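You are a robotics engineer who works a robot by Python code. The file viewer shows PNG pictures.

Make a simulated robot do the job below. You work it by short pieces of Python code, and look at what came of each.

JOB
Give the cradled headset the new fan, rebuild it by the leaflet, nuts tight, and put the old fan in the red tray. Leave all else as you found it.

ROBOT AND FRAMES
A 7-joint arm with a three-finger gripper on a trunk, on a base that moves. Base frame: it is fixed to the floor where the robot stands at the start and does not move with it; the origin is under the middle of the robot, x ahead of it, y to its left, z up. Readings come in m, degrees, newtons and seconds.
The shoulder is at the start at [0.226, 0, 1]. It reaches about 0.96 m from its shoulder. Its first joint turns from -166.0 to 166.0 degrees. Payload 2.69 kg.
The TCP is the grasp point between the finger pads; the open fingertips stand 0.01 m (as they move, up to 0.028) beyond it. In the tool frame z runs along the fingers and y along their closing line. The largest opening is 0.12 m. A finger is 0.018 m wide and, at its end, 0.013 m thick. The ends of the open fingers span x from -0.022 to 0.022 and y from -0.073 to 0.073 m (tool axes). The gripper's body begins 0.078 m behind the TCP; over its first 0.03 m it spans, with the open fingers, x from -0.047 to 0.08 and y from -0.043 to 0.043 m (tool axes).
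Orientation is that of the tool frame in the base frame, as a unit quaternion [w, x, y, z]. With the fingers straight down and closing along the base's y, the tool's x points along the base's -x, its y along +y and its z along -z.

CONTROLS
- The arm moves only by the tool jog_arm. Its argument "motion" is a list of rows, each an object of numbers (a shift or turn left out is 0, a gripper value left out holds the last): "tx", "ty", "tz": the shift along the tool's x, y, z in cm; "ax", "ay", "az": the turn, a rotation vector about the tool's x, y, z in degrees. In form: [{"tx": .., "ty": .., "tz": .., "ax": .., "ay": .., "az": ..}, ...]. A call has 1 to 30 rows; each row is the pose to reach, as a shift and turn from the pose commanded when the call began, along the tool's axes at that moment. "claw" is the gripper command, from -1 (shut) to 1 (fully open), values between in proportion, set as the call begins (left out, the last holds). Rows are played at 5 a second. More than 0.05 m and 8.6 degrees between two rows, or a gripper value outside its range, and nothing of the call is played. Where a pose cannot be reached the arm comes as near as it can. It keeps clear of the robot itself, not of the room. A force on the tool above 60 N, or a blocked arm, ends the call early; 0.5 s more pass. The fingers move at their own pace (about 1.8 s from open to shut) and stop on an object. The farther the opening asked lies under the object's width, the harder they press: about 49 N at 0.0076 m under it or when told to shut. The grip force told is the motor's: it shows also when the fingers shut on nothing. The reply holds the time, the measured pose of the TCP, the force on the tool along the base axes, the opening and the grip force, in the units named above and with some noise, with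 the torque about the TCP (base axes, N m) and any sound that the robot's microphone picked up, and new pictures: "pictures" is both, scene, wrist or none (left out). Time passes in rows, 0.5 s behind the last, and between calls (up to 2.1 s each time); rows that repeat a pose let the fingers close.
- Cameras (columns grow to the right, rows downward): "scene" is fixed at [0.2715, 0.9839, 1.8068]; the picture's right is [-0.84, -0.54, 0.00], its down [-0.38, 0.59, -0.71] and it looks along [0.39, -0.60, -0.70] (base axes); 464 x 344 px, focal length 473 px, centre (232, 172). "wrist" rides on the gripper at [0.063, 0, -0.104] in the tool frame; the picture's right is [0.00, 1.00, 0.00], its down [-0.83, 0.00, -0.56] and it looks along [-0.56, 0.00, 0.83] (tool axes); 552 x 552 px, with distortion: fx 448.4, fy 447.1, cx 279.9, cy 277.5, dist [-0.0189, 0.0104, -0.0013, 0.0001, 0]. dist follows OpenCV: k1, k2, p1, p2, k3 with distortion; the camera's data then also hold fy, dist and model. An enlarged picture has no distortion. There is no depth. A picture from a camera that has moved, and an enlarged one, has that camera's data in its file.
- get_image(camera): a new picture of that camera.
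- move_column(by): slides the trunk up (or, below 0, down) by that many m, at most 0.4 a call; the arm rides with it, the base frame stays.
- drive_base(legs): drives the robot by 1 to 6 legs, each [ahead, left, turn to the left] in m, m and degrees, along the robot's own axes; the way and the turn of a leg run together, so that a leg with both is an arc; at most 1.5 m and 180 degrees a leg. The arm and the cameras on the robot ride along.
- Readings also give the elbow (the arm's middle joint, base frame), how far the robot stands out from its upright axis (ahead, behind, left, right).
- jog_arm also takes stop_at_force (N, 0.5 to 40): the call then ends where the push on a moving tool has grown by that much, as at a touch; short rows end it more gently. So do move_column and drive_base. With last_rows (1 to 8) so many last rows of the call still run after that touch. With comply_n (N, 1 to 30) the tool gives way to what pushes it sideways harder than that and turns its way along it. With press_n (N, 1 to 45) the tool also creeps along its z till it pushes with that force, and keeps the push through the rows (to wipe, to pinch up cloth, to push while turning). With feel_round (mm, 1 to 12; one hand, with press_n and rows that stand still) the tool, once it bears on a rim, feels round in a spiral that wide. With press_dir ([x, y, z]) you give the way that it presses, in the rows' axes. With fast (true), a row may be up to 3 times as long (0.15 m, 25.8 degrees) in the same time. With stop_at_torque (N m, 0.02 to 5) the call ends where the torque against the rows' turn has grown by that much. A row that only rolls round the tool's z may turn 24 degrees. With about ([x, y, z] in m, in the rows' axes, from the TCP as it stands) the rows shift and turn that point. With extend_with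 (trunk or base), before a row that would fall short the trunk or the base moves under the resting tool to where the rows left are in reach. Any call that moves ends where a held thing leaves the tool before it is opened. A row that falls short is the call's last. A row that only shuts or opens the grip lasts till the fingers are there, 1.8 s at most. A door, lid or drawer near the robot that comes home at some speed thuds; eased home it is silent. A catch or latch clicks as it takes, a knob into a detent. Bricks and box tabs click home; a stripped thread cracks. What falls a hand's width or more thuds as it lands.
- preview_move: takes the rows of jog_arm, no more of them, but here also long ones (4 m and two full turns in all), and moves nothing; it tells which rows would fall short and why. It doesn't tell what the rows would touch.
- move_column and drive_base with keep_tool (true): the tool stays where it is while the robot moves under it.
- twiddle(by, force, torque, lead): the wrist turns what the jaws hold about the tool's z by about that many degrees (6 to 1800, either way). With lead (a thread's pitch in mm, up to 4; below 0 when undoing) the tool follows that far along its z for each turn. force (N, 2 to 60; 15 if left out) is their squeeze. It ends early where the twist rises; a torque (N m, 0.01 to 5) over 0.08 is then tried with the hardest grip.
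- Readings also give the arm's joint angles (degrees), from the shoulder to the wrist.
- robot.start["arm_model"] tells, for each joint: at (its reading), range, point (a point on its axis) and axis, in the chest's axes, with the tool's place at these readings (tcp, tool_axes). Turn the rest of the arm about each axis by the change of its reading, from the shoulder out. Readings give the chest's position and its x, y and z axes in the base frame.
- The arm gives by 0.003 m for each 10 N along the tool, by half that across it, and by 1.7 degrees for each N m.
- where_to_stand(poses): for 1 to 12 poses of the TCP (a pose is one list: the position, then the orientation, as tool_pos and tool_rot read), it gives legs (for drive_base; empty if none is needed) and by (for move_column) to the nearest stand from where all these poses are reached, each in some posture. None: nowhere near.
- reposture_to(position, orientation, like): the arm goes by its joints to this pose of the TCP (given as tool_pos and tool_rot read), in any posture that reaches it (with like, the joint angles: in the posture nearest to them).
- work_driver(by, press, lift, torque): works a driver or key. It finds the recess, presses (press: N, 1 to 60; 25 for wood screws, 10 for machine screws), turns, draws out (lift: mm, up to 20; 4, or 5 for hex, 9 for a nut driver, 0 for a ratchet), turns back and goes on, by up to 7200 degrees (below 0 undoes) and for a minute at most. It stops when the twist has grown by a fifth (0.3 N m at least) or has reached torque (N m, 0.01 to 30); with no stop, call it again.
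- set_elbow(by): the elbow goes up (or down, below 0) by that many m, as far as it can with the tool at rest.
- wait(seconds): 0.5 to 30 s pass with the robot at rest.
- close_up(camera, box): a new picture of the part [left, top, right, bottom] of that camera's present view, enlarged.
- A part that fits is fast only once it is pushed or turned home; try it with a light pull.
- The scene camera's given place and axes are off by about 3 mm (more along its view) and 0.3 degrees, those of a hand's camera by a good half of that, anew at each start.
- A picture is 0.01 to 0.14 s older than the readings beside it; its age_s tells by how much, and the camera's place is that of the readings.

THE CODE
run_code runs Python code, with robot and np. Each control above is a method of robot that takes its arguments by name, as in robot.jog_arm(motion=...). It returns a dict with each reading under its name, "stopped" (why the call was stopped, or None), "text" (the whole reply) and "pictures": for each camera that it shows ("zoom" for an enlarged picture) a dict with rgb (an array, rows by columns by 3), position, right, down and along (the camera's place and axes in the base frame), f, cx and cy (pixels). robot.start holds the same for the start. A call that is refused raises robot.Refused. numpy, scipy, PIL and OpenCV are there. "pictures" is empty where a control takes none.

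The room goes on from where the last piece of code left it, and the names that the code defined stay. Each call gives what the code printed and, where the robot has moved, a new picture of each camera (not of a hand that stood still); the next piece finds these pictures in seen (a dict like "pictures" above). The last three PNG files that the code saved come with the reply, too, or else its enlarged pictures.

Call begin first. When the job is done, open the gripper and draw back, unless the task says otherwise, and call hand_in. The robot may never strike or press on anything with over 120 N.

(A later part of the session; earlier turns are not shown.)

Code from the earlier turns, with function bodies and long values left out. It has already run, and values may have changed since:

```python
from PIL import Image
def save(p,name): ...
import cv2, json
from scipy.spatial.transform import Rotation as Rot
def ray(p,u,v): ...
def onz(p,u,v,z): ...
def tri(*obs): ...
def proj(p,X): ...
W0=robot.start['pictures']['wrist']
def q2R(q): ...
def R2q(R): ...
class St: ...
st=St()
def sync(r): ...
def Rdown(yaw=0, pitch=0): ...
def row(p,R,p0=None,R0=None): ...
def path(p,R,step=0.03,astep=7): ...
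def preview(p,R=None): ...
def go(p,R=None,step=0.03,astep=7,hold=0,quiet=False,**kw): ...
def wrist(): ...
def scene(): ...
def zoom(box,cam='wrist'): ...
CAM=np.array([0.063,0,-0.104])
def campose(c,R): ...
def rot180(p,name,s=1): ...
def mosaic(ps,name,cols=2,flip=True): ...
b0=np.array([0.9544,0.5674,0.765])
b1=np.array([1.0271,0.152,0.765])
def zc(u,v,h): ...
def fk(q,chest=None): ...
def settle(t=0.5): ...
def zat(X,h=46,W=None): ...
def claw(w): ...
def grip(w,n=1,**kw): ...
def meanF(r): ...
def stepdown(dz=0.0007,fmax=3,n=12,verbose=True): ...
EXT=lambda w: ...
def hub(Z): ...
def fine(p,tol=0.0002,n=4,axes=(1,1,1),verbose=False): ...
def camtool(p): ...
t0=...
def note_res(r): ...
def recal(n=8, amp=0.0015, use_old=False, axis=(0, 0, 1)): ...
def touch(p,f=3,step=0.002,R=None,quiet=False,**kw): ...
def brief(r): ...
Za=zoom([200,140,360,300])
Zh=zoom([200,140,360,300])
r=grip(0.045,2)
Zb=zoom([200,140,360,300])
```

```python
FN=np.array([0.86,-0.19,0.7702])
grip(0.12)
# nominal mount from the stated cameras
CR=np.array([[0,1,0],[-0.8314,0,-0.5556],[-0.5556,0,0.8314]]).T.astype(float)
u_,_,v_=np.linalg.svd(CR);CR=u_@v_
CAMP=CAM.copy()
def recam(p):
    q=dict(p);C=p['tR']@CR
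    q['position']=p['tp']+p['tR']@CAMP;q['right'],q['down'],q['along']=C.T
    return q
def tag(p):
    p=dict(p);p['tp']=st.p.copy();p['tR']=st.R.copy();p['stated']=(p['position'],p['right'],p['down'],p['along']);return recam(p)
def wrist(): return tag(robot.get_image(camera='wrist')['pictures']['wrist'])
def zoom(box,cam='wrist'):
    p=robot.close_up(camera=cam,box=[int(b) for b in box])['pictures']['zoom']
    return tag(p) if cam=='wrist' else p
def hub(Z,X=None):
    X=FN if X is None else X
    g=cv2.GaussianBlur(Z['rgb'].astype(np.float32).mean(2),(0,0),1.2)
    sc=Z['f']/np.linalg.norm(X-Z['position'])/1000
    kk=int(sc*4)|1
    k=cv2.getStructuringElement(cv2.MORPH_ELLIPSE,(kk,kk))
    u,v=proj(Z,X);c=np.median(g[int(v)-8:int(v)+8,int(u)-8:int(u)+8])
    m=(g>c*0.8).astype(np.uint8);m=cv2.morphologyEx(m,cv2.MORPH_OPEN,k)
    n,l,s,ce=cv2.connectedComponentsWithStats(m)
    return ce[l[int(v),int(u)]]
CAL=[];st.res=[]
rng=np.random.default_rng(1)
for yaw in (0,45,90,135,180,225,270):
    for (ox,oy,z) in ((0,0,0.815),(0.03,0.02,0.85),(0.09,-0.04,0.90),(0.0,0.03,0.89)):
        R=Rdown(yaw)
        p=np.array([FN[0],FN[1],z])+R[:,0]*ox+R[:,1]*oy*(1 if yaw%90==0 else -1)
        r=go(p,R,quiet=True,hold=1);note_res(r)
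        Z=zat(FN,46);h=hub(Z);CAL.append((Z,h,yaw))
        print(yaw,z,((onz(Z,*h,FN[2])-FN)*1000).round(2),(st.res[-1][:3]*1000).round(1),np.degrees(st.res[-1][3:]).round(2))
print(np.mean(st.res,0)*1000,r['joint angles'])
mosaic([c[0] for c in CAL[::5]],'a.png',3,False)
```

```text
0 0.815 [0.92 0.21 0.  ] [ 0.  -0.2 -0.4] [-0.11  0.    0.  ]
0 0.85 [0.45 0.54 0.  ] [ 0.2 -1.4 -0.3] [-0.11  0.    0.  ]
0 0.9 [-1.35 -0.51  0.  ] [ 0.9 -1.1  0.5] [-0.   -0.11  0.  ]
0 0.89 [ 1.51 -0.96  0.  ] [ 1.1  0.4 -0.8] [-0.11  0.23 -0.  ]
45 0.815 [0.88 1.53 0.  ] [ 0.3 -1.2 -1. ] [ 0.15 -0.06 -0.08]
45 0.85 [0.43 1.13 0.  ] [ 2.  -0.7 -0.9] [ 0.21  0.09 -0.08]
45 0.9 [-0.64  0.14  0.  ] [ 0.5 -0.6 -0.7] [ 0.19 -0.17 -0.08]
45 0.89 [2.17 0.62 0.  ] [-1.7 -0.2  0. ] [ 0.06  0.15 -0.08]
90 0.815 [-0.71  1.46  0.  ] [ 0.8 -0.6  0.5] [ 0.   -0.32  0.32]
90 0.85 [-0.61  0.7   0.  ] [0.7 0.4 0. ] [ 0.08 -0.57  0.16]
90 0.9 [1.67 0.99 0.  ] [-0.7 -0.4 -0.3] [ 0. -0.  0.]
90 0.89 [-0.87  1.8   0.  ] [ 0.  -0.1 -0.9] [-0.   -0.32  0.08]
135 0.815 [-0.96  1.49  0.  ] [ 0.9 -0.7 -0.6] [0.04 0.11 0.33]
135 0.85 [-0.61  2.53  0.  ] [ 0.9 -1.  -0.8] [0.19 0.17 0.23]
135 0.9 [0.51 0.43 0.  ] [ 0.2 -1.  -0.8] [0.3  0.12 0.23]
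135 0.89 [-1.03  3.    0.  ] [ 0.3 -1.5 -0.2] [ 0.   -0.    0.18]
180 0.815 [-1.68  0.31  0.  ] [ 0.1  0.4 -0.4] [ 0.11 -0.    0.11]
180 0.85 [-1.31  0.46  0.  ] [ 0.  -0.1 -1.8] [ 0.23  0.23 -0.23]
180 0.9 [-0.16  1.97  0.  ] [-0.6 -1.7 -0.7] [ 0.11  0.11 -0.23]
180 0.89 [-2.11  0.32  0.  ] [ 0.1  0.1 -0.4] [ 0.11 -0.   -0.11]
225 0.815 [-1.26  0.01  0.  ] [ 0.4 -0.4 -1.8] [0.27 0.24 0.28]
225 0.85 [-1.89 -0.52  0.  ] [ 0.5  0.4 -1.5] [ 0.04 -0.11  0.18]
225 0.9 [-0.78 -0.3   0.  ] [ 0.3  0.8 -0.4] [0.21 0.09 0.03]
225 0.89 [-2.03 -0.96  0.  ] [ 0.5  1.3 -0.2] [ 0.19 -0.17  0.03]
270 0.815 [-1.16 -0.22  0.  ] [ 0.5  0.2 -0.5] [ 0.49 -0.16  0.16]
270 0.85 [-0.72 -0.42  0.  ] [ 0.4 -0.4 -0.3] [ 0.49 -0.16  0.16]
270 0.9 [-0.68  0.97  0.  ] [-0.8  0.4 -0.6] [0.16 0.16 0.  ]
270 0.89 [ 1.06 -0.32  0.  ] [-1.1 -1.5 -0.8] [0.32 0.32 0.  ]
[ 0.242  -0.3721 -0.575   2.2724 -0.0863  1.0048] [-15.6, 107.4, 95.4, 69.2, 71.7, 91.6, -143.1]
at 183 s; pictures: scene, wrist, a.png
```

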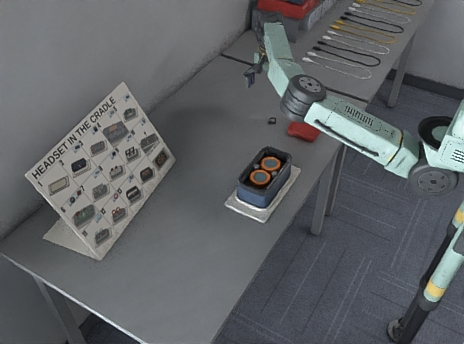

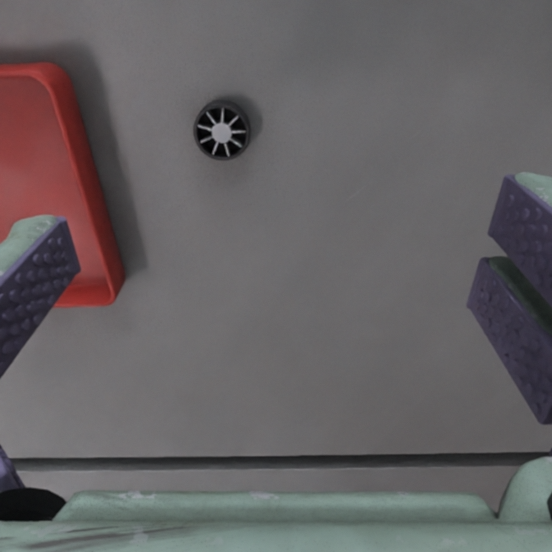

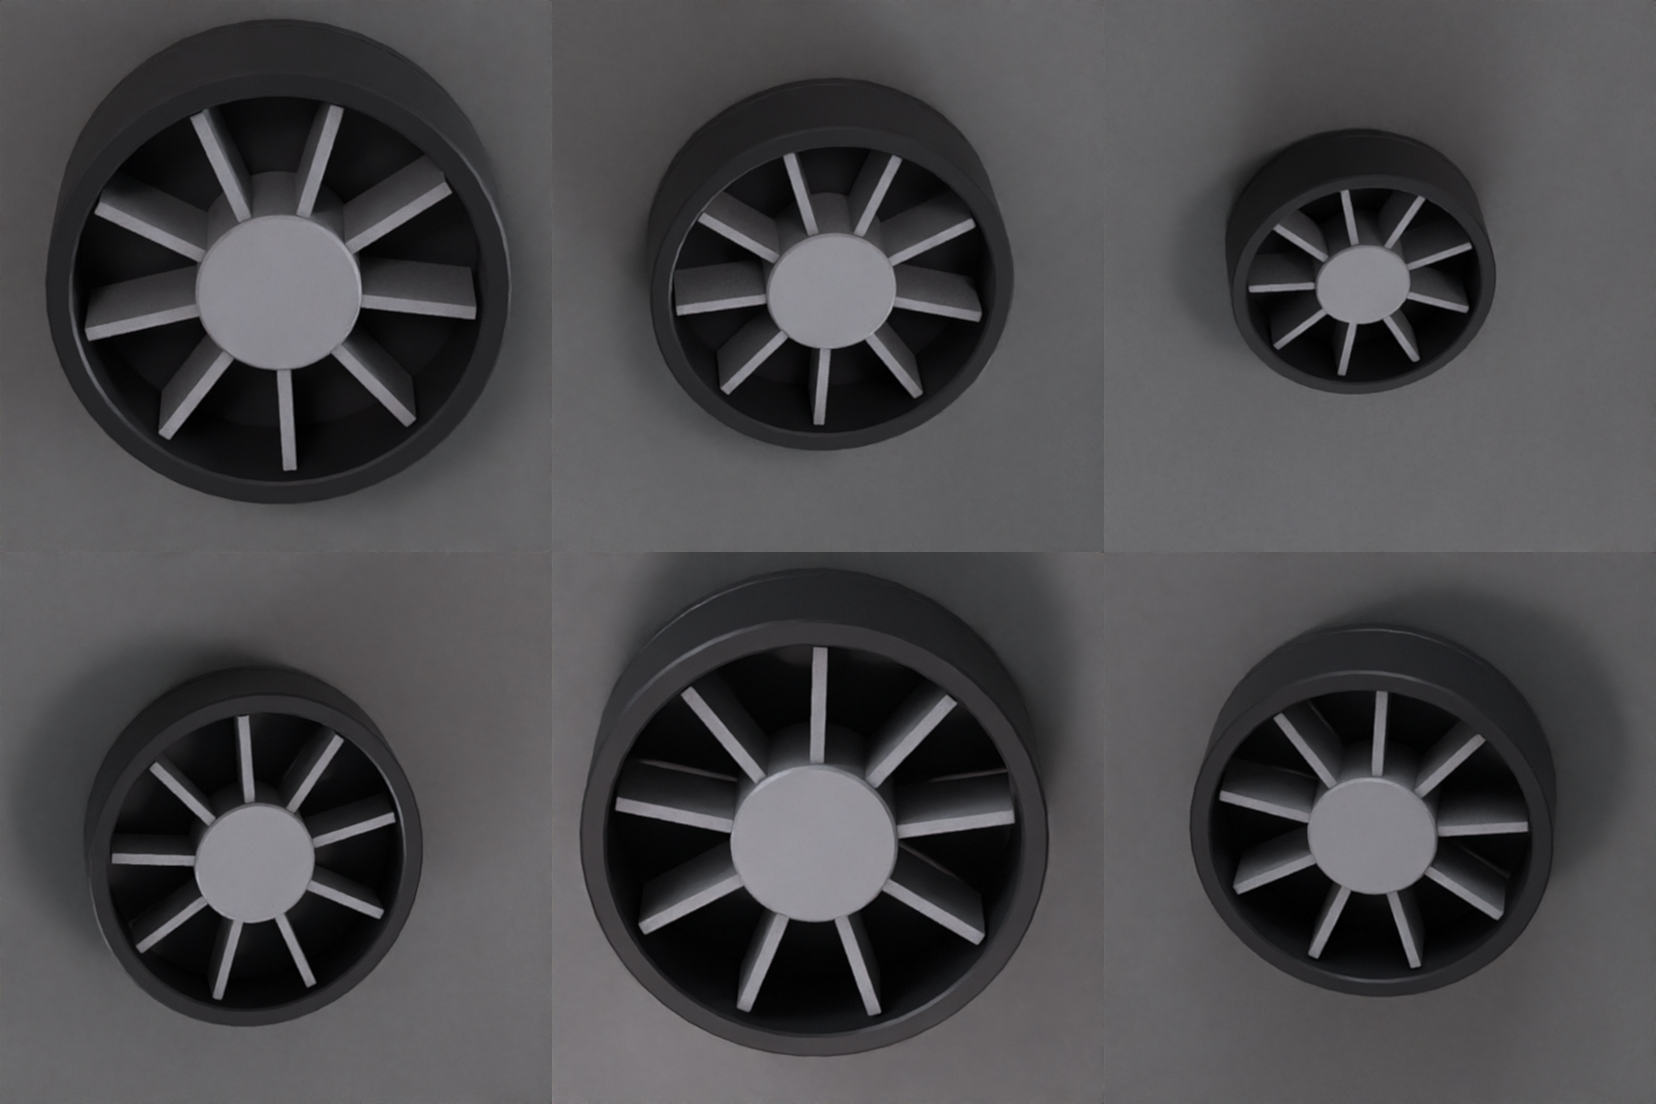

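```python
from scipy.optimize import least_squares
# stated mount (mean over views)
Ms=[];Ps=[]
for Z,h,yaw in CAL:
    C=np.array(Z['stated'][1:]).T
    Ms.append(Rot.from_matrix(CR.T@Z['tR'].T@C).as_rotvec());Ps.append(Z['tR'].T@(Z['stated'][0]-Z['tp']))
print('stated mount',np.degrees(np.mean(Ms,0)),np.degrees(np.std(Ms,0)),np.mean(Ps,0),np.std(Ps,0))
CR0=CR.copy();Mm=Rot.from_rotvec(np.mean(Ms,0)).as_matrix()
def fit(wR,wP):
    def res(x,full=False):
        out=[]
        for (Z,h,yaw),m in zip(CAL,Ms):
            C=np.array(Z['stated'][1:]).T
            Rs=C@Mm.T@CR0.T  # tool rotation implied by the stated camera
            dR=Rot.from_matrix(Rs@Z['tR'].T).as_rotvec()
            Rt=Rot.from_rotvec(dR*wR+x[9:12]).as_matrix()@Z['tR']
            ps=Z['stated'][0]-Rs@np.mean(Ps,0)
            pt=Z['tp']*(1-wP)+wP*ps
            q=dict(Z);Cq=Rt@CR0@Rot.from_rotvec(x[3:6]).as_matrix();q['right'],q['down'],q['along']=Cq.T;q['position']=pt+Rt@(CAM+x[:3])
            out.append((onz(q,*h,x[8])-x[6:9])[:2]*1000)
        if full: return np.array(out)
        return np.r_[np.ravel(out)/0.4,x[:3]/0.002,x[3:6]/0.006,(x[8]-0.7700)/0.0005,x[9:12]/0.002]
    s=least_squares(res,np.r_[np.zeros(6),FN,0,0,0],x_scale=0.001)
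    o=res(s.x,True)
    print(wR,wP,'rms',o.std().round(3),'dp',(s.x[:3]*1000).round(2),'dr',np.degrees(s.x[3:6]).round(2),'X',s.x[6:9],np.degrees(s.x[9:]).round(2))
    return s.x,o
for wR,wP in ((0,0),(0.5,0),(1,0),(0,0.3),(0.5,0.3),(1,0.3),(1,1)): x,o=fit(wR,wP)
```

```text
stated mount [-0.0159  0.1404 -0.3056] [0.1629 0.1402 0.1596] [ 0.0634 -0.0005 -0.1036] [0.0011 0.001  0.0007]
0 0 rms 0.551 dp [ 3.36 -0.38 -3.05] dr [-0.18  0.21 -0.05] X [ 0.8596 -0.1894  0.7698] [0.07 0.01 0.02]
0.5 0 rms 0.525 dp [ 3.16 -0.33 -2.58] dr [-0.19  0.19 -0.06] X [ 0.8597 -0.1894  0.7698] [ 0.03 -0.    0.02]
1 0 rms 0.518 dp [ 2.96 -0.29 -2.13] dr [-0.2   0.18 -0.07] X [ 0.8597 -0.1893  0.7699] [-0.01 -0.01  0.02]
0 0.3 rms 0.464 dp [ 3.24 -0.25 -2.51] dr [-0.21  0.17 -0.07] X [ 0.8598 -0.1896  0.7698] [0.08 0.04 0.02]
0.5 0.3 rms 0.435 dp [ 3.05 -0.2  -2.04] dr [-0.22  0.16 -0.08] X [ 0.8599 -0.1895  0.7699] [0.04 0.03 0.02]
1 0.3 rms 0.427 dp [ 2.85 -0.16 -1.59] dr [-0.23  0.14 -0.08] X [ 0.8599 -0.1894  0.7699] [0.   0.03 0.02]
1 1 rms 0.618 dp [ 2.57  0.15 -0.34] dr [-0.28  0.06 -0.13] X [ 0.8603 -0.1898  0.77  ] [0.02 0.1  0.02]
at 183 s; pictures: none, as the robot has not moved
```

```python
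x,o=fit(0.8,0.3)
CAMP=CAM+x[:3];CR=CR0@Rot.from_rotvec(x[3:6]).as_matrix();PSm=np.mean(Ps,0)
def recam(p,wR=0.8,wP=0.3):
    q=dict(p);C=np.array(p['stated'][1:]).T
    Rs=C@Mm.T@CR0.T;dR=Rot.from_matrix(Rs@p['tR'].T).as_rotvec()
    Rt=Rot.from_rotvec(dR*wR).as_matrix()@p['tR']
    pt=p['tp']*(1-wP)+wP*(p['stated'][0]-Rs@PSm)
    q['position']=pt+Rt@CAMP;q['right'],q['down'],q['along']=(Rt@CR).T;q['Rt']=Rt;q['pt']=pt
    return q
def toolcam(p):
    q=dict(p);q['position']=CAMP.copy();q['right'],q['down'],q['along']=CR.T;return q
print('fan in hand',onz(toolcam(Zh),275.8,286.5,0.0205))
FN=x[6:9].copy()
m=np.mean(st.res,0);st.p=st.p+m[:3]*0; st.res=[]
go([0.80,-0.05,1.0],Rdown(270),quiet=True)
recal(10)
HC=np.array([0.722,0.098,0.82])
HV=[]
for yaw,off,z in ((270,0.04,0.93),(180,0.04,0.93),(90,0.04,0.93),(0,0.04,0.93)):
    R=Rdown(yaw);p=np.array([HC[0],HC[1],z])+R[:,0]*off
    r=go(p,R,hold=1);note_res(r);print(r['joint angles'])
    W=wrist();HV.append(W)
mosaic(HV,'a.png',2,False)
```

```text
0.8 0.3 rms 0.427 dp [ 2.93 -0.18 -1.77] dr [-0.22  0.15 -0.08] X [ 0.8599 -0.1895  0.7699] [0.02 0.03 0.02]
fan in hand [0.0015 0.0002 0.0205]
recal mm [ 0.9  -0.66 -0.67] deg [ 0.19  0.07 -0.04] sd [0.48 0.92 0.62]
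t 191.6 cmd [0.722 0.138 0.93 ] pos [0.7197, 0.1368, 0.9307] F [-0.4, 0.1, -0.5] T [-0.04, -0.04, 0.0] w 0.1195 g 0.1 stop  []
[-76.0, 108.2, 76.3, 111.8, 68.0, 95.1, -129.0]
t 194.7 cmd [0.762 0.098 0.93 ] pos [0.7623, 0.0984, 0.9305] F [0.7, -0.4, -0.4] T [-0.03, 0.0, -0.02] w 0.1195 g 0.2 stop  []
[-65.2, 103.6, 75.6, 105.8, 72.6, 99.7, -43.8]
t 197.7 cmd [0.722 0.058 0.93 ] pos [0.7207, 0.0568, 0.9305] F [0.4, -0.5, 0.1] T [0.0, -0.01, 0.01] w 0.1195 g 0.1 stop  []
[-65.9, 104.1, 73.2, 115.1, 70.2, 98.5, 37.0]
t 200.8 cmd [0.682 0.098 0.93 ] pos [0.6798, 0.0982, 0.9304] F [0.1, -0.1, 0.3] T [-0.02, -0.01, -0.03] w 0.1195 g 0.0 stop  []
[-75.9, 104.1, 70.5, 120.8, 67.8, 98.5, 130.9]
at 201 s; pictures: scene, wrist, a.png
```

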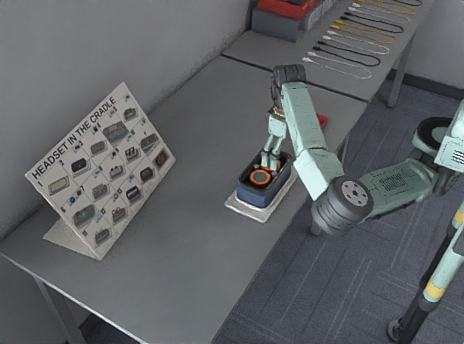

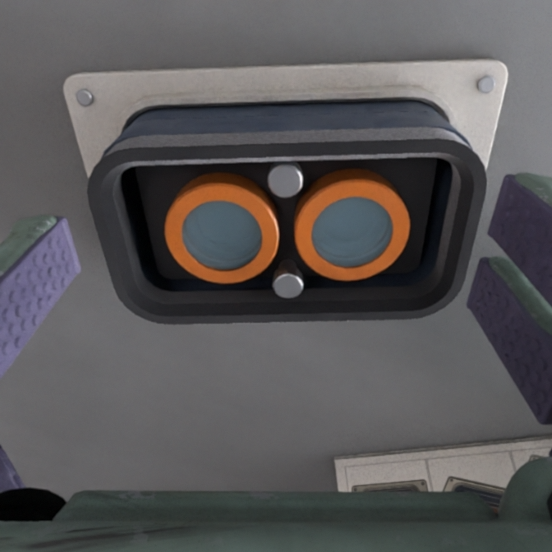

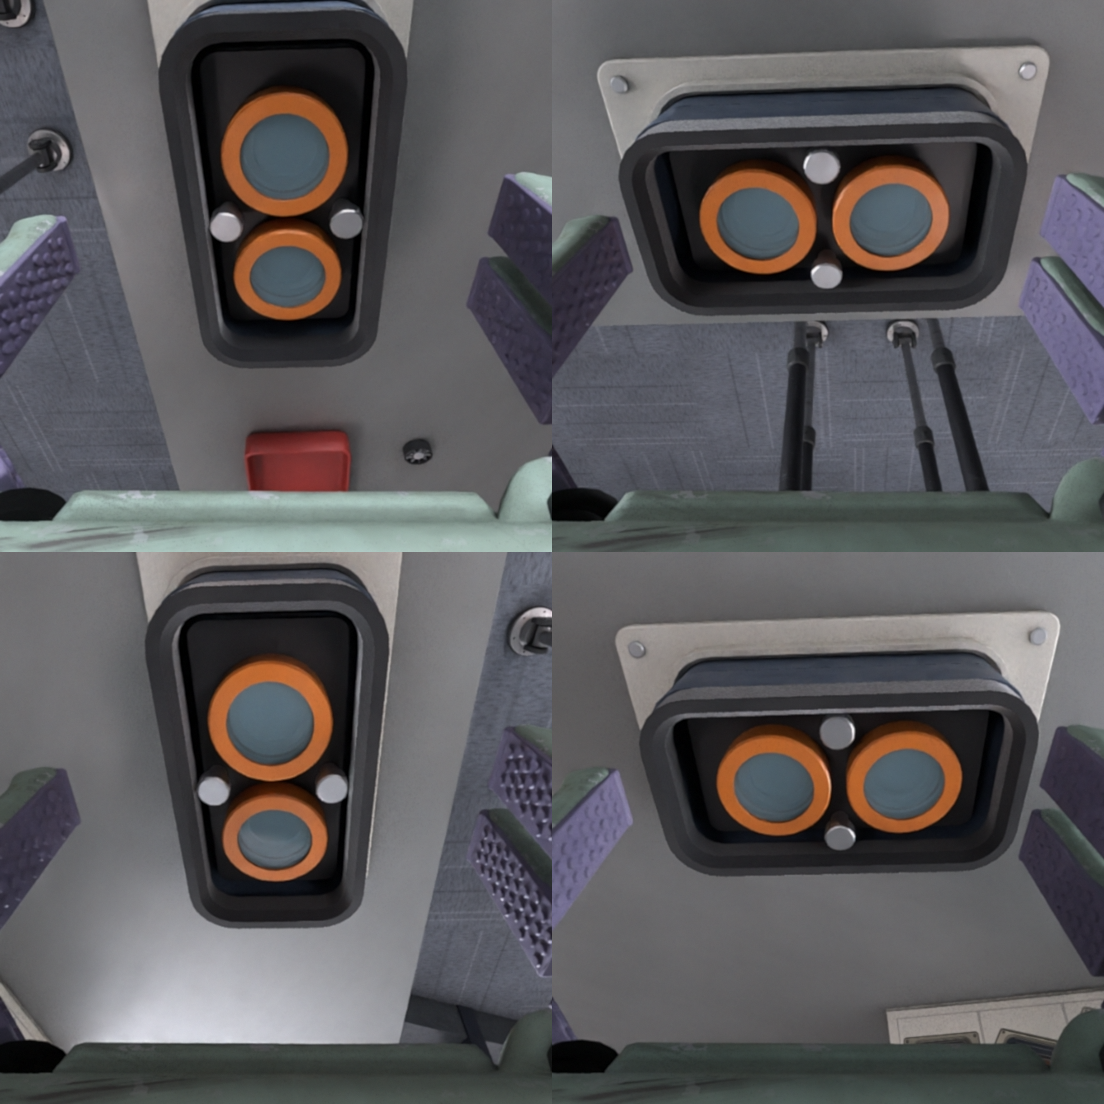

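```python
NA,e=tri((HV[0],225.5,226.5),(HV[1],826-552,275),(HV[2],331,789.5-552),(HV[3],837.5-552,733-552));print('nut near',NA,e)
NB,e=tri((HV[0],346.5,223),(HV[1],821-552,167.5),(HV[2],214,791-552),(HV[3],840.5-552,837.5-552));print('nut far',NB,e)
RL,e=tri((HV[0],284.5,157),(HV[1],757-552,221),(HV[2],275,839-552),(HV[3],905-552,784-552));print('ring left(+y)',RL,e)
RR,e=tri((HV[0],288,276),(HV[1],890.5-552,218),(HV[2],270.5,723-552),(HV[3],773.5-552,787.5-552));print('ring right',RR,e)
for W,pts in ((HV[3],[(637.5-552,650-552),(1037.5-552,637-552)]),(HV[1],[(619-552,86),(1027.5-552,71.5)])):
    for z in (0.766,0.768): print(z,[onz(W,u,v,z) for u,v in pts])
print('ring dia',np.linalg.norm(onz(HV[3],717-552,787-552,RR[2])-onz(HV[3],830-552,787-552,RR[2])),'nut dia',np.linalg.norm(onz(HV[3],821-552,733-552,NA[2])-onz(HV[3],854-552,733-552,NA[2])))
# low side view from the robot's side
R=Rdown(0,35);p=campose([0.50,0.098,0.905],R);print(p);preview(p,R)
R=Rdown(90,35);p=campose([0.722,-0.17,0.905],R);print(p);preview(p,R)
```

```text
nut near [0.6959 0.1008 0.8382] [0.25, 0.87, 0.74, 0.43]
nut far [0.7553 0.1026 0.8381] [0.22, 0.6, 0.39, 0.5]
ring left(+y) [0.7249 0.135  0.8336] [0.7, 1.12, 0.71, 0.74]
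ring right [0.727  0.0681 0.8336] [0.27, 0.77, 0.89, 0.25]
0.766 [array([ 0.6744, -0.0135,  0.766 ]), array([0.667 , 0.2144, 0.766 ])]
0.768 [array([ 0.674 , -0.0126,  0.768 ]), array([0.6666, 0.2136, 0.768 ])]
0.766 [array([0.7769, 0.2167, 0.766 ]), array([ 0.7846, -0.0121,  0.766 ])]
0.768 [array([0.7773, 0.2158, 0.768 ]), array([ 0.7849, -0.0113,  0.768 ])]
ring dia 0.05805616877156288 nut dia 0.015363882924840271
[0.6113 0.098  0.8559]
would fall short: row 1 (row 1: joint 4 at its end (1 is at the shoulder); short by 0.038 m and 13.0 degrees; the last pose is in reach with the trunk moved by -0.15 m; with extend_with the robot looks for a place from which the rows are in reach)
[ 0.722  -0.0587  0.8559]
every row is in reach
at 201 s; pictures: scene, wrist
```

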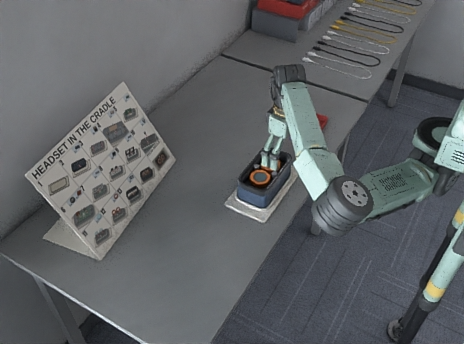

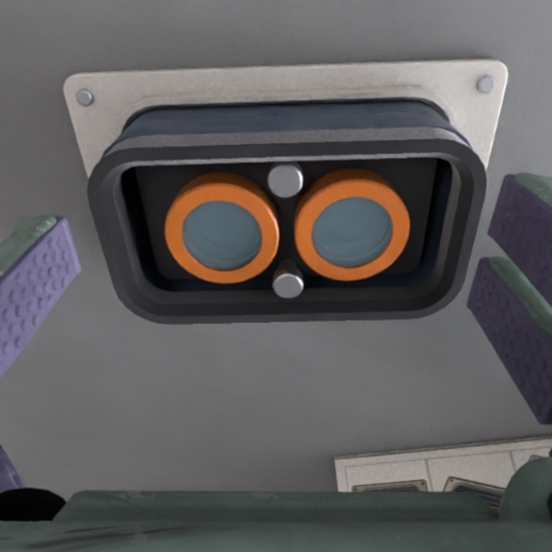

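```python
HC=np.array([0.7258,0.1016,0.0]);HY=1.85
HR=Rot.from_euler('z',HY,degrees=True).as_matrix()
def H(x,y,z): return HC+HR@np.array([x,y,z])
def toH(X): return HR.T@(np.array(X)-HC)
go([0.722,-0.04,0.95],Rdown(90,10),quiet=True)
R=Rdown(90+HY,35);p=campose(H(0,-0.28,0.905),R);r=go(p,R,hold=1);note_res(r)
SV1=wrist();SZ1=zat(H(0,-0.09,0.80),130)
go([0.80,-0.04,0.95],Rdown(135,20),quiet=True)
R=Rdown(180+HY,30);p=campose(H(0.235,0,0.92),R);print(p);preview(p,R)
save(SZ1,'a.png')
```

```text
t 205.6 cmd [ 0.7312 -0.0671  0.8559] pos [0.7301, -0.0681, 0.8555] F [-0.1, -0.4, -0.5] T [0.0, 0.0, -0.03] w 0.1195 g 0.1 stop  []
[0.8542 0.1057 0.8614]
every row is in reach
at 208 s; pictures: scene, wrist, a.png
```

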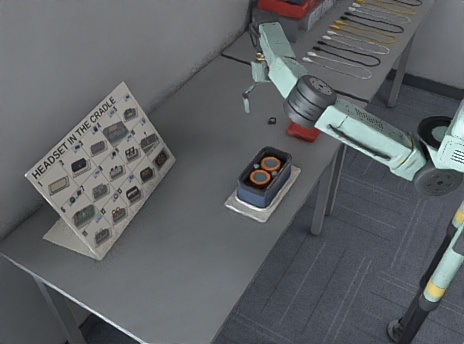

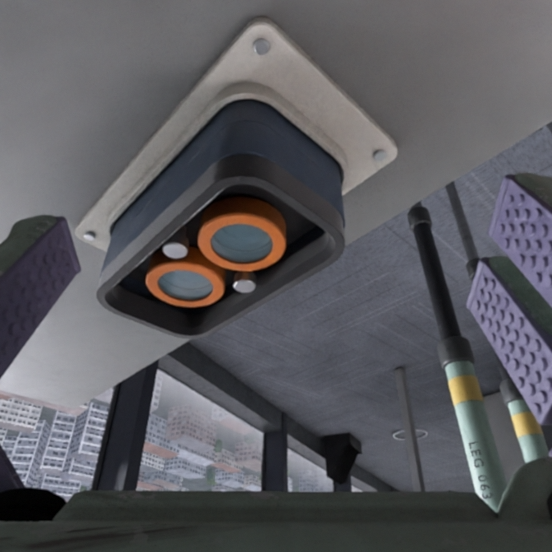

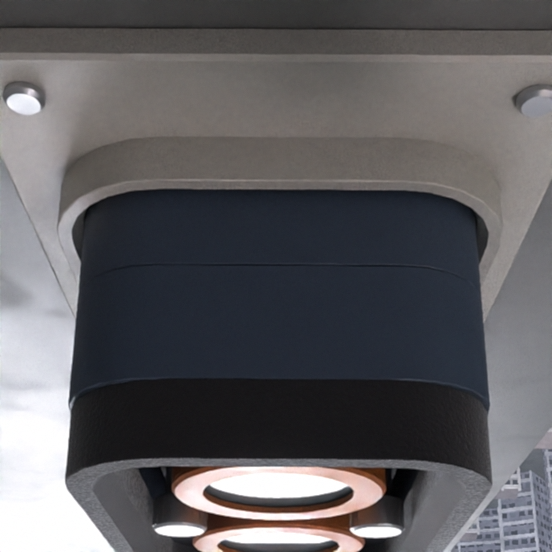

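```python
from PIL import ImageDraw
def ortho(P,z,xr=(-0.07,0.07),yr=(-0.12,0.12),s=4,gamma=0.7,grid=0.01,frame=None):
    # map view: image right = -y(H), image up = +x(H); s px per mm
    f=H if frame is None else frame
    ys=np.arange(yr[1],yr[0],-0.001/s);xs=np.arange(xr[1],xr[0],-0.001/s)
    Y,X=np.meshgrid(ys,xs);o=f(0,0,z);ex=f(1,0,z)-o;ey=f(0,1,z)-o
    G=o+X[...,None]*ex+Y[...,None]*ey
    uv=proj(P,G).astype(np.float32)
    im=cv2.remap(P['rgb'],uv[...,0],uv[...,1],cv2.INTER_CUBIC)
    im=(255*(im/255.)**gamma).astype(np.uint8)
    if grid:
        I=Image.fromarray(im);d=ImageDraw.Draw(I,'RGBA')
        for y in np.arange(np.ceil(yr[0]/grid)*grid,yr[1],grid):
            u=(yr[1]-y)*1000*s;d.line([(u,0),(u,I.height)],fill=(0,255,0,110 if abs(y)<1e-6 else 45));d.text((u+1,0),'%d'%round(y*1000),fill=(255,255,0))
        for x in np.arange(np.ceil(xr[0]/grid)*grid,xr[1],grid):
            v=(xr[1]-x)*1000*s;d.line([(0,v),(I.width,v)],fill=(0,255,0,110 if abs(x)<1e-6 else 45));d.text((0,v+1),'%d'%round(x*1000),fill=(255,255,0))
        im=np.array(I)
    return dict(rgb=im)
def ony(P,u,v,y):
    o,d=ray(P,u,v);o=toH(o);d=HR.T@d;return o+d*(y-o[1])/d[1]
def onx(P,u,v,x):
    o,d=ray(P,u,v);o=toH(o);d=HR.T@d;return o+d*(x-o[0])/d[0]
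for y in (-0.094,-0.096,-0.098):
    print(y,[round(ony(SZ1,280,v,y)[2],4) for v in (189,264,378,459)])
mosaic([ortho(HV[3],0.842),ortho(HV[1],0.842)],'a.png',1,False)
mosaic([ortho(HV[0],0.842),ortho(HV[2],0.842)],'b.png',1,False)
```

```text
-0.094 [np.float64(0.7793), np.float64(0.7992), np.float64(0.8272), np.float64(0.8455)]
-0.096 [np.float64(0.7806), np.float64(0.8004), np.float64(0.828), np.float64(0.8461)]
-0.098 [np.float64(0.7819), np.float64(0.8015), np.float64(0.8288), np.float64(0.8468)]
at 208 s; pictures: a.png, b.png
```

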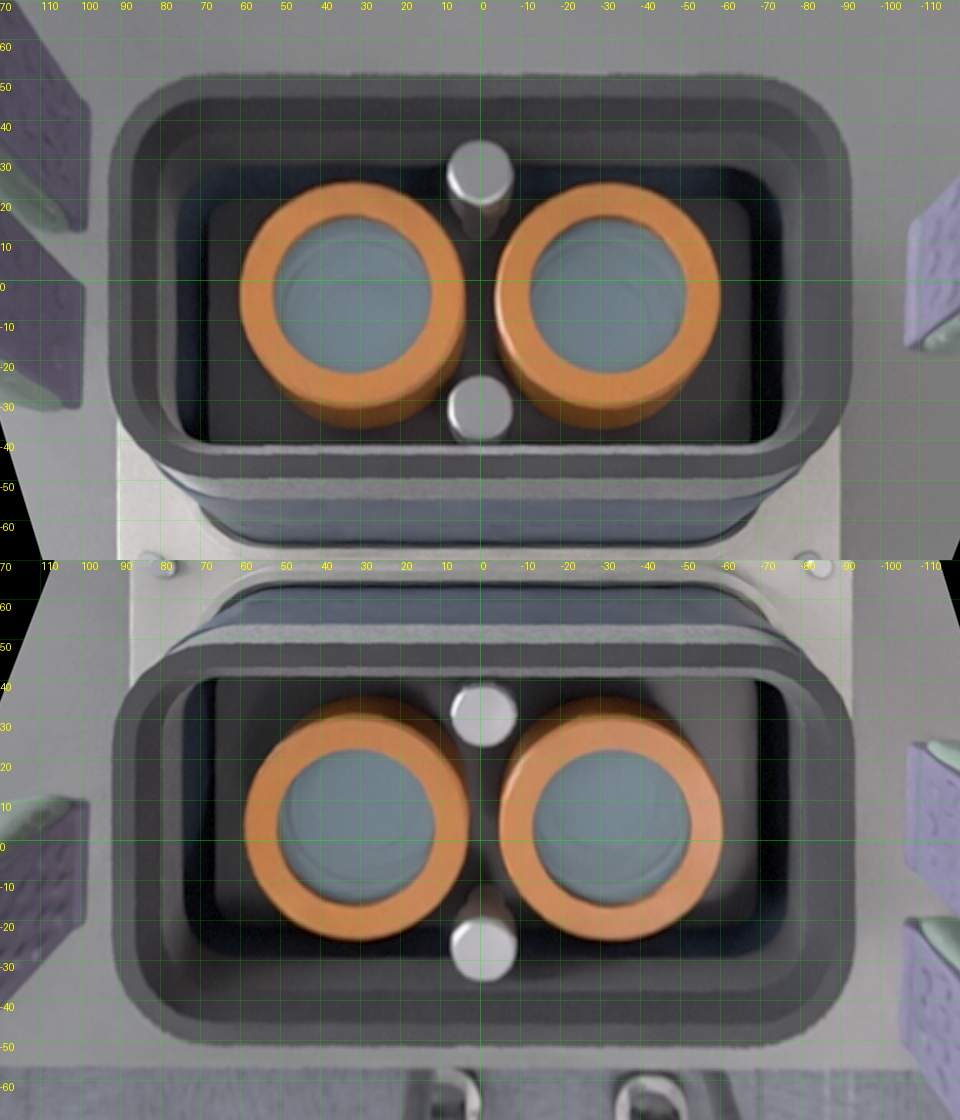

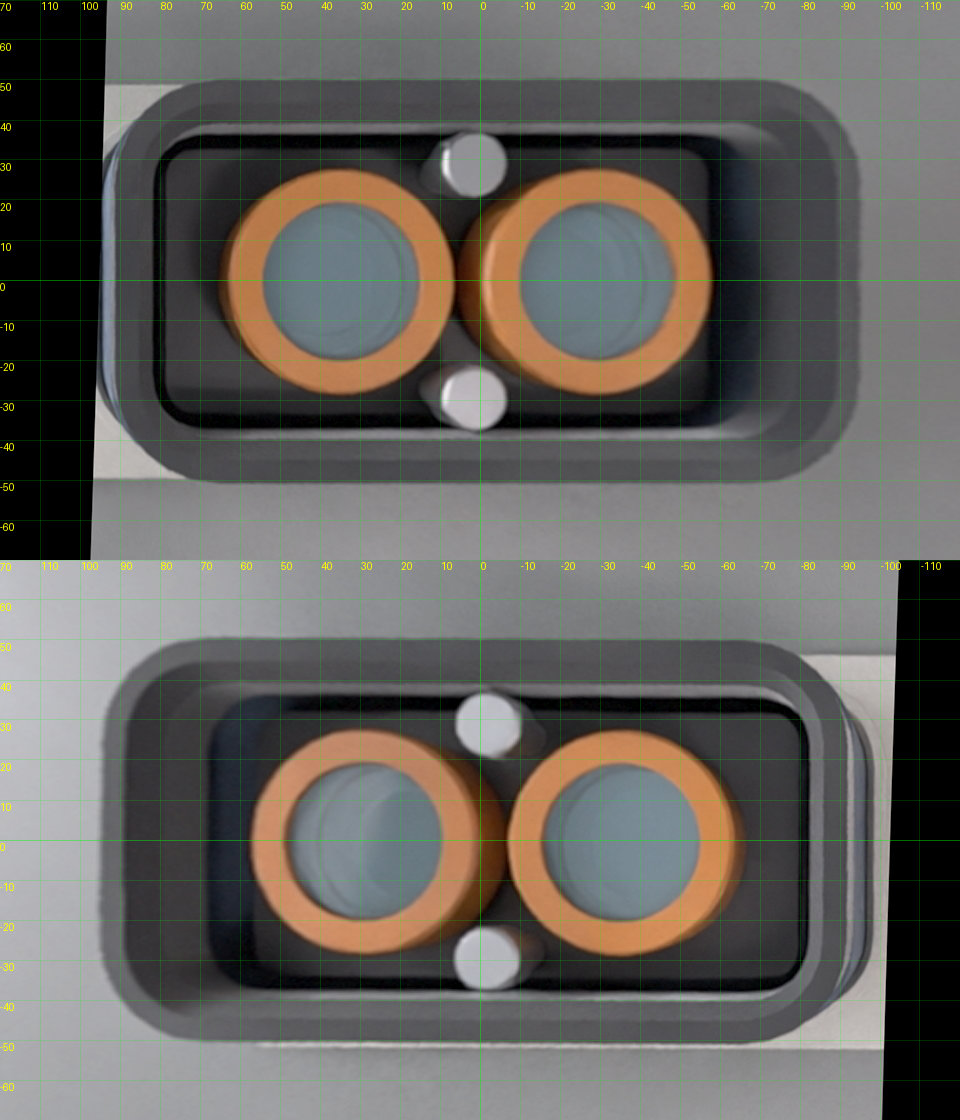

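```python
Wt=toolcam(Zh)
W_=dict(W0);W_=toolcam(W_)
def ontooly(P,u,v,y):
    o,d=ray(P,u,v);return o+d*(y-o[1])/d[1]
print('thumb pad',ontooly(W_,234,195,-0.0137),ontooly(W_,219,330,-0.0137),ontooly(W_,219,250,-0.0137))
R=Rdown(90+HY)
go(H(0,-0.05,0.93),R,quiet=True)
go(H(0,0,0.885),R,hold=1)
recal(10)
go(H(0,0,0.885),R,hold=1)
r=touch(H(0,0,0.832),4,0.004)
CV0=wrist()
mosaic([ortho(CV0,0.8445)],'a.png',1,False)
```

```text
thumb pad [ 0.0111 -0.0137  0.0202] [-0.0007 -0.0137 -0.0282] [ 0.0144 -0.0137 -0.0182]
t 211.3 cmd [0.7258 0.1016 0.885 ] pos [0.7249, 0.1004, 0.8846] F [0.3, -0.1, -0.3] T [-0.03, 0.01, 0.0] w 0.1195 g 0.1 stop  []
recal mm [-0.78 -0.18 -0.04] deg [ 0.03 -0.03  0.09] sd [0.55 0.82 0.55]
t 217.5 cmd [0.7258 0.1016 0.885 ] pos [0.7255, 0.1019, 0.8848] F [-0.2, -0.7, -0.2] T [0.02, 0.01, 0.0] w 0.1195 g 0.0 stop  []
t 220.7 cmd [0.7258 0.1016 0.832 ] pos [0.7266, 0.1021, 0.8306] F [0.1, 0.2, -0.4] T [-0.03, -0.03, 0.0] w 0.1195 g 0.0 stop  []
at 221 s; pictures: scene, wrist, a.png
```

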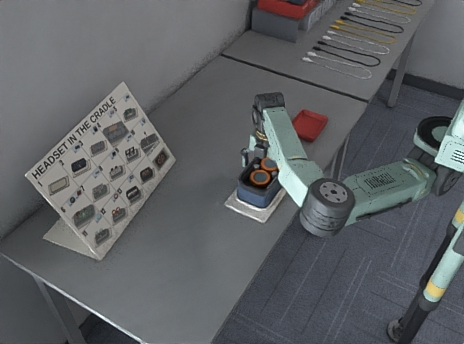

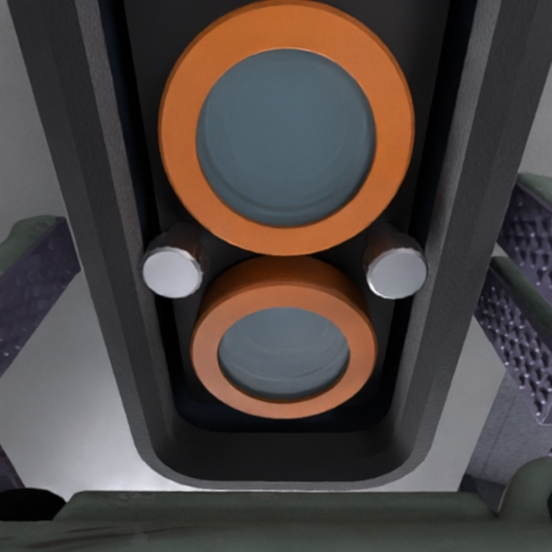

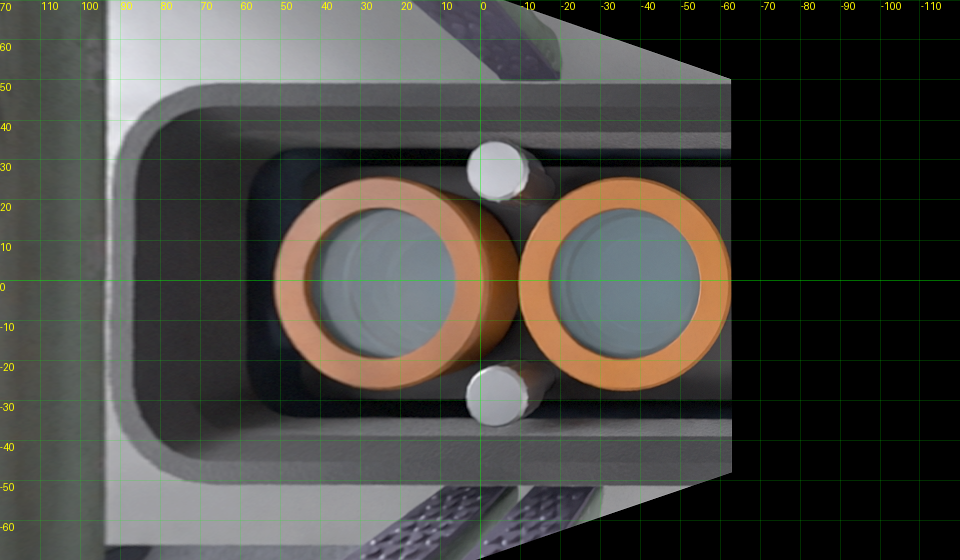

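```python
go(H(-0.0008,0,0.832),hold=1,quiet=True)
r=grip(0.106,2);brief(r)
r=grip(0.097,3);brief(r)
CV1=wrist();CVp=st.p.copy()
r=touch(st.p+[0,0,0.008],8,0.001)
r=settle();brief(r)
CV2=wrist()
mosaic([CV1,CV2],'a.png',2,False)
```

```text
t 222.2 cmd [0.725  0.1016 0.832 ] pos [0.7246, 0.1017, 0.8325] F [-0.9, 0.2, -0.1] T [0.0, 0.0, 0.04] w 0.1055 g 0.1 stop  ['mean force: [0.28, 0.0, -0.04]']
t 223.4 cmd [0.725  0.1016 0.832 ] pos [0.7246, 0.1017, 0.8326] F [-0.6, -0.1, 0.7] T [0.01, -0.02, 0.0] w 0.0999 g 14.2 stop  ['mean force: [-0.3, -0.02, 0.24]']
t 225.5 cmd [0.725  0.1016 0.84  ] pos [0.7254, 0.1007, 0.8381] F [0.3, 0.0, -5.6] T [-0.01, 0.06, -0.01] w 0.0999 g 13.6 stop  []
t 226.0 cmd [0.725  0.1016 0.84  ] pos [0.7255, 0.1007, 0.8382] F [-0.6, 0.0, -5.1] T [-0.05, 0.07, 0.05] w 0.0999 g 14.2 stop  ['mean force: [-0.41, -0.22, -5.77]']
at 226 s; pictures: scene, wrist, a.png
```

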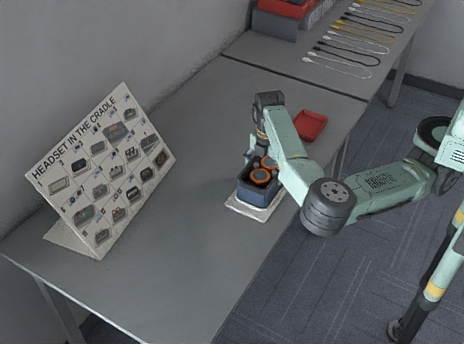

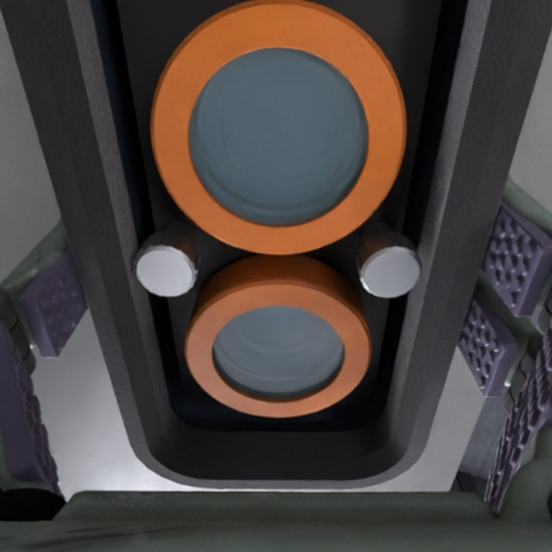

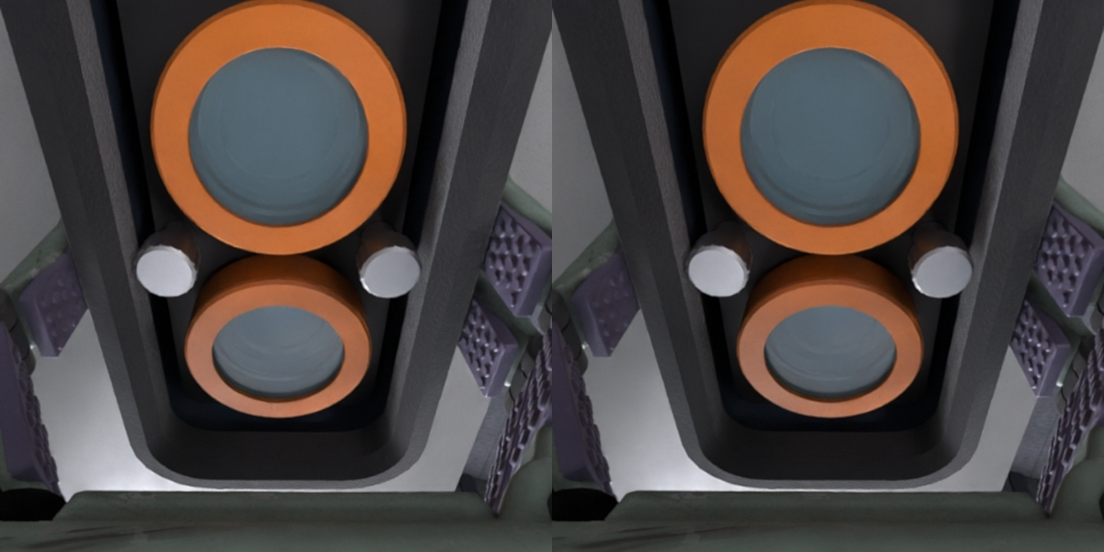

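```python
Sa=zoom([215,140,315,230],'scene')
for z in (0.838,0.836,0.834,0.833,0.832):
    r=go([CVp[0],CVp[1],z],hold=4,quiet=True);print(z,r['tool_pos'],meanF(r),r['wrist_torque'])
Sb=zoom([215,140,315,230],'scene')
mosaic([Sa,Sb],'a.png',2,False)
```

```text
0.838 [0.7255, 0.1022, 0.836] [-0.94 -0.21 -4.67] [0.0, 0.08, -0.03]
0.836 [0.7254, 0.1017, 0.8329] [-0.95 -0.35 -4.71] [-0.02, 0.05, 0.01]
0.834 [0.7247, 0.1013, 0.8318] [-0.9  -0.16 -5.02] [-0.03, 0.03, -0.02]
0.833 [0.7247, 0.1013, 0.8318] [-1.01 -0.01 -3.43] [-0.04, 0.0, -0.02]
0.832 [0.7247, 0.1013, 0.8318] [-0.17  0.31 -0.09] [0.0, 0.02, 0.01]
at 231 s; pictures: scene, wrist, a.png
```

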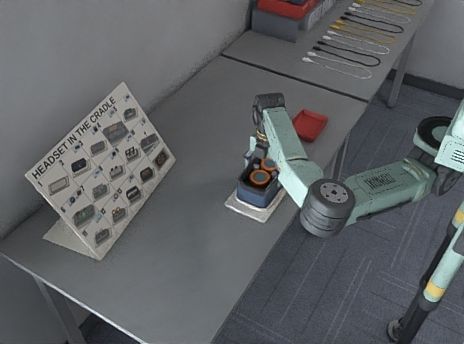

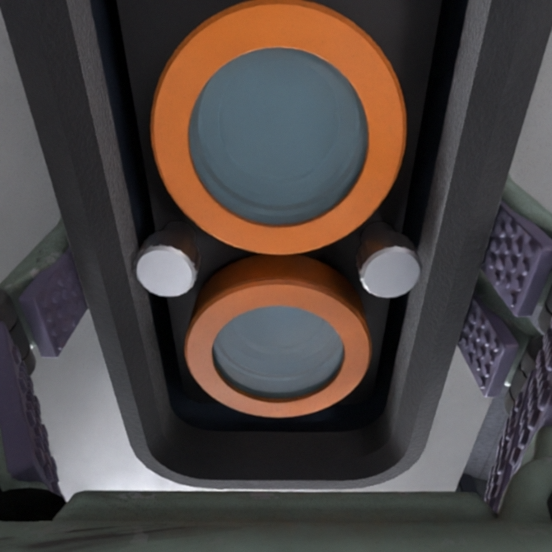

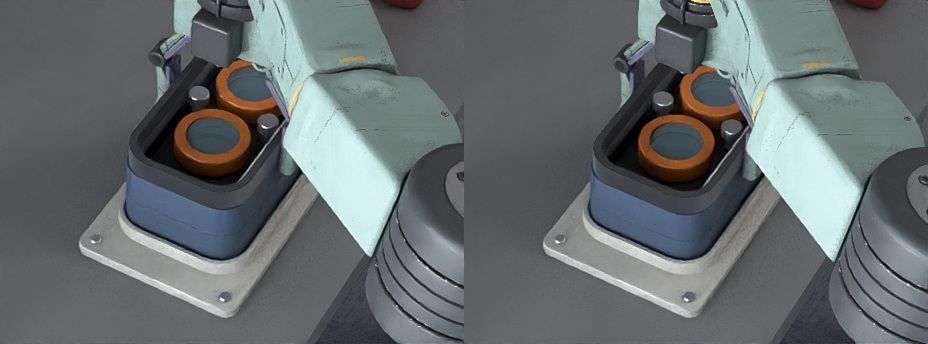

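```python
r=grip(0.12,2);brief(r)
go(st.p+[0,0,0.10],step=0.02,quiet=True)
go([0.76,0.2,0.97],Rdown(10,15),quiet=True)
e1=(b1-b0)/np.linalg.norm(b1-b0);e2=(t0-b0) if False else np.array([1.0995,0.5928,1.0315])-b0
nrm=np.cross(e1,e2);nrm/=np.linalg.norm(nrm);nrm*=np.sign(nrm[2]);print(nrm)
def LP(a,b): return b0+(b1-b0)*a+e2*b
R=Rdown(10,20);al=R@CR[:,2]
c=LP(0.62,0.2)-al*0.235;p=campose(c,R);print(c,p,(p-b0)@nrm)
preview(p,R)
r=go(p,R,hold=1)
W=wrist()
mosaic([zat(LP(0.5,0.17),62,W),zat(LP(0.56,0.30),30,W),zat(LP(0.69,0.19),62,W),zat(LP(0.875,0.18),70,W)],'a.png')
```

```text
t 232.4 cmd [0.725  0.1016 0.832 ] pos [0.7246, 0.1013, 0.8317] F [0.1, -0.2, 1.2] T [-0.01, 0.02, 0.0] w 0.1196 g 0.1 stop  ['mean force: [-0.44, -0.01, -0.02]']
[-0.8621 -0.1509  0.4838]
[0.8414 0.2813 0.9565] [0.9348 0.2978 0.8803] 0.11340382000821449
every row is in reach
t 238.8 cmd [0.9348 0.2978 0.8803] pos [0.9351, 0.2974, 0.8801] F [-0.1, 0.6, -0.1] T [0.01, -0.03, 0.02] w 0.1196 g 0.0 stop  []
at 239 s; pictures: scene, wrist, a.png
```

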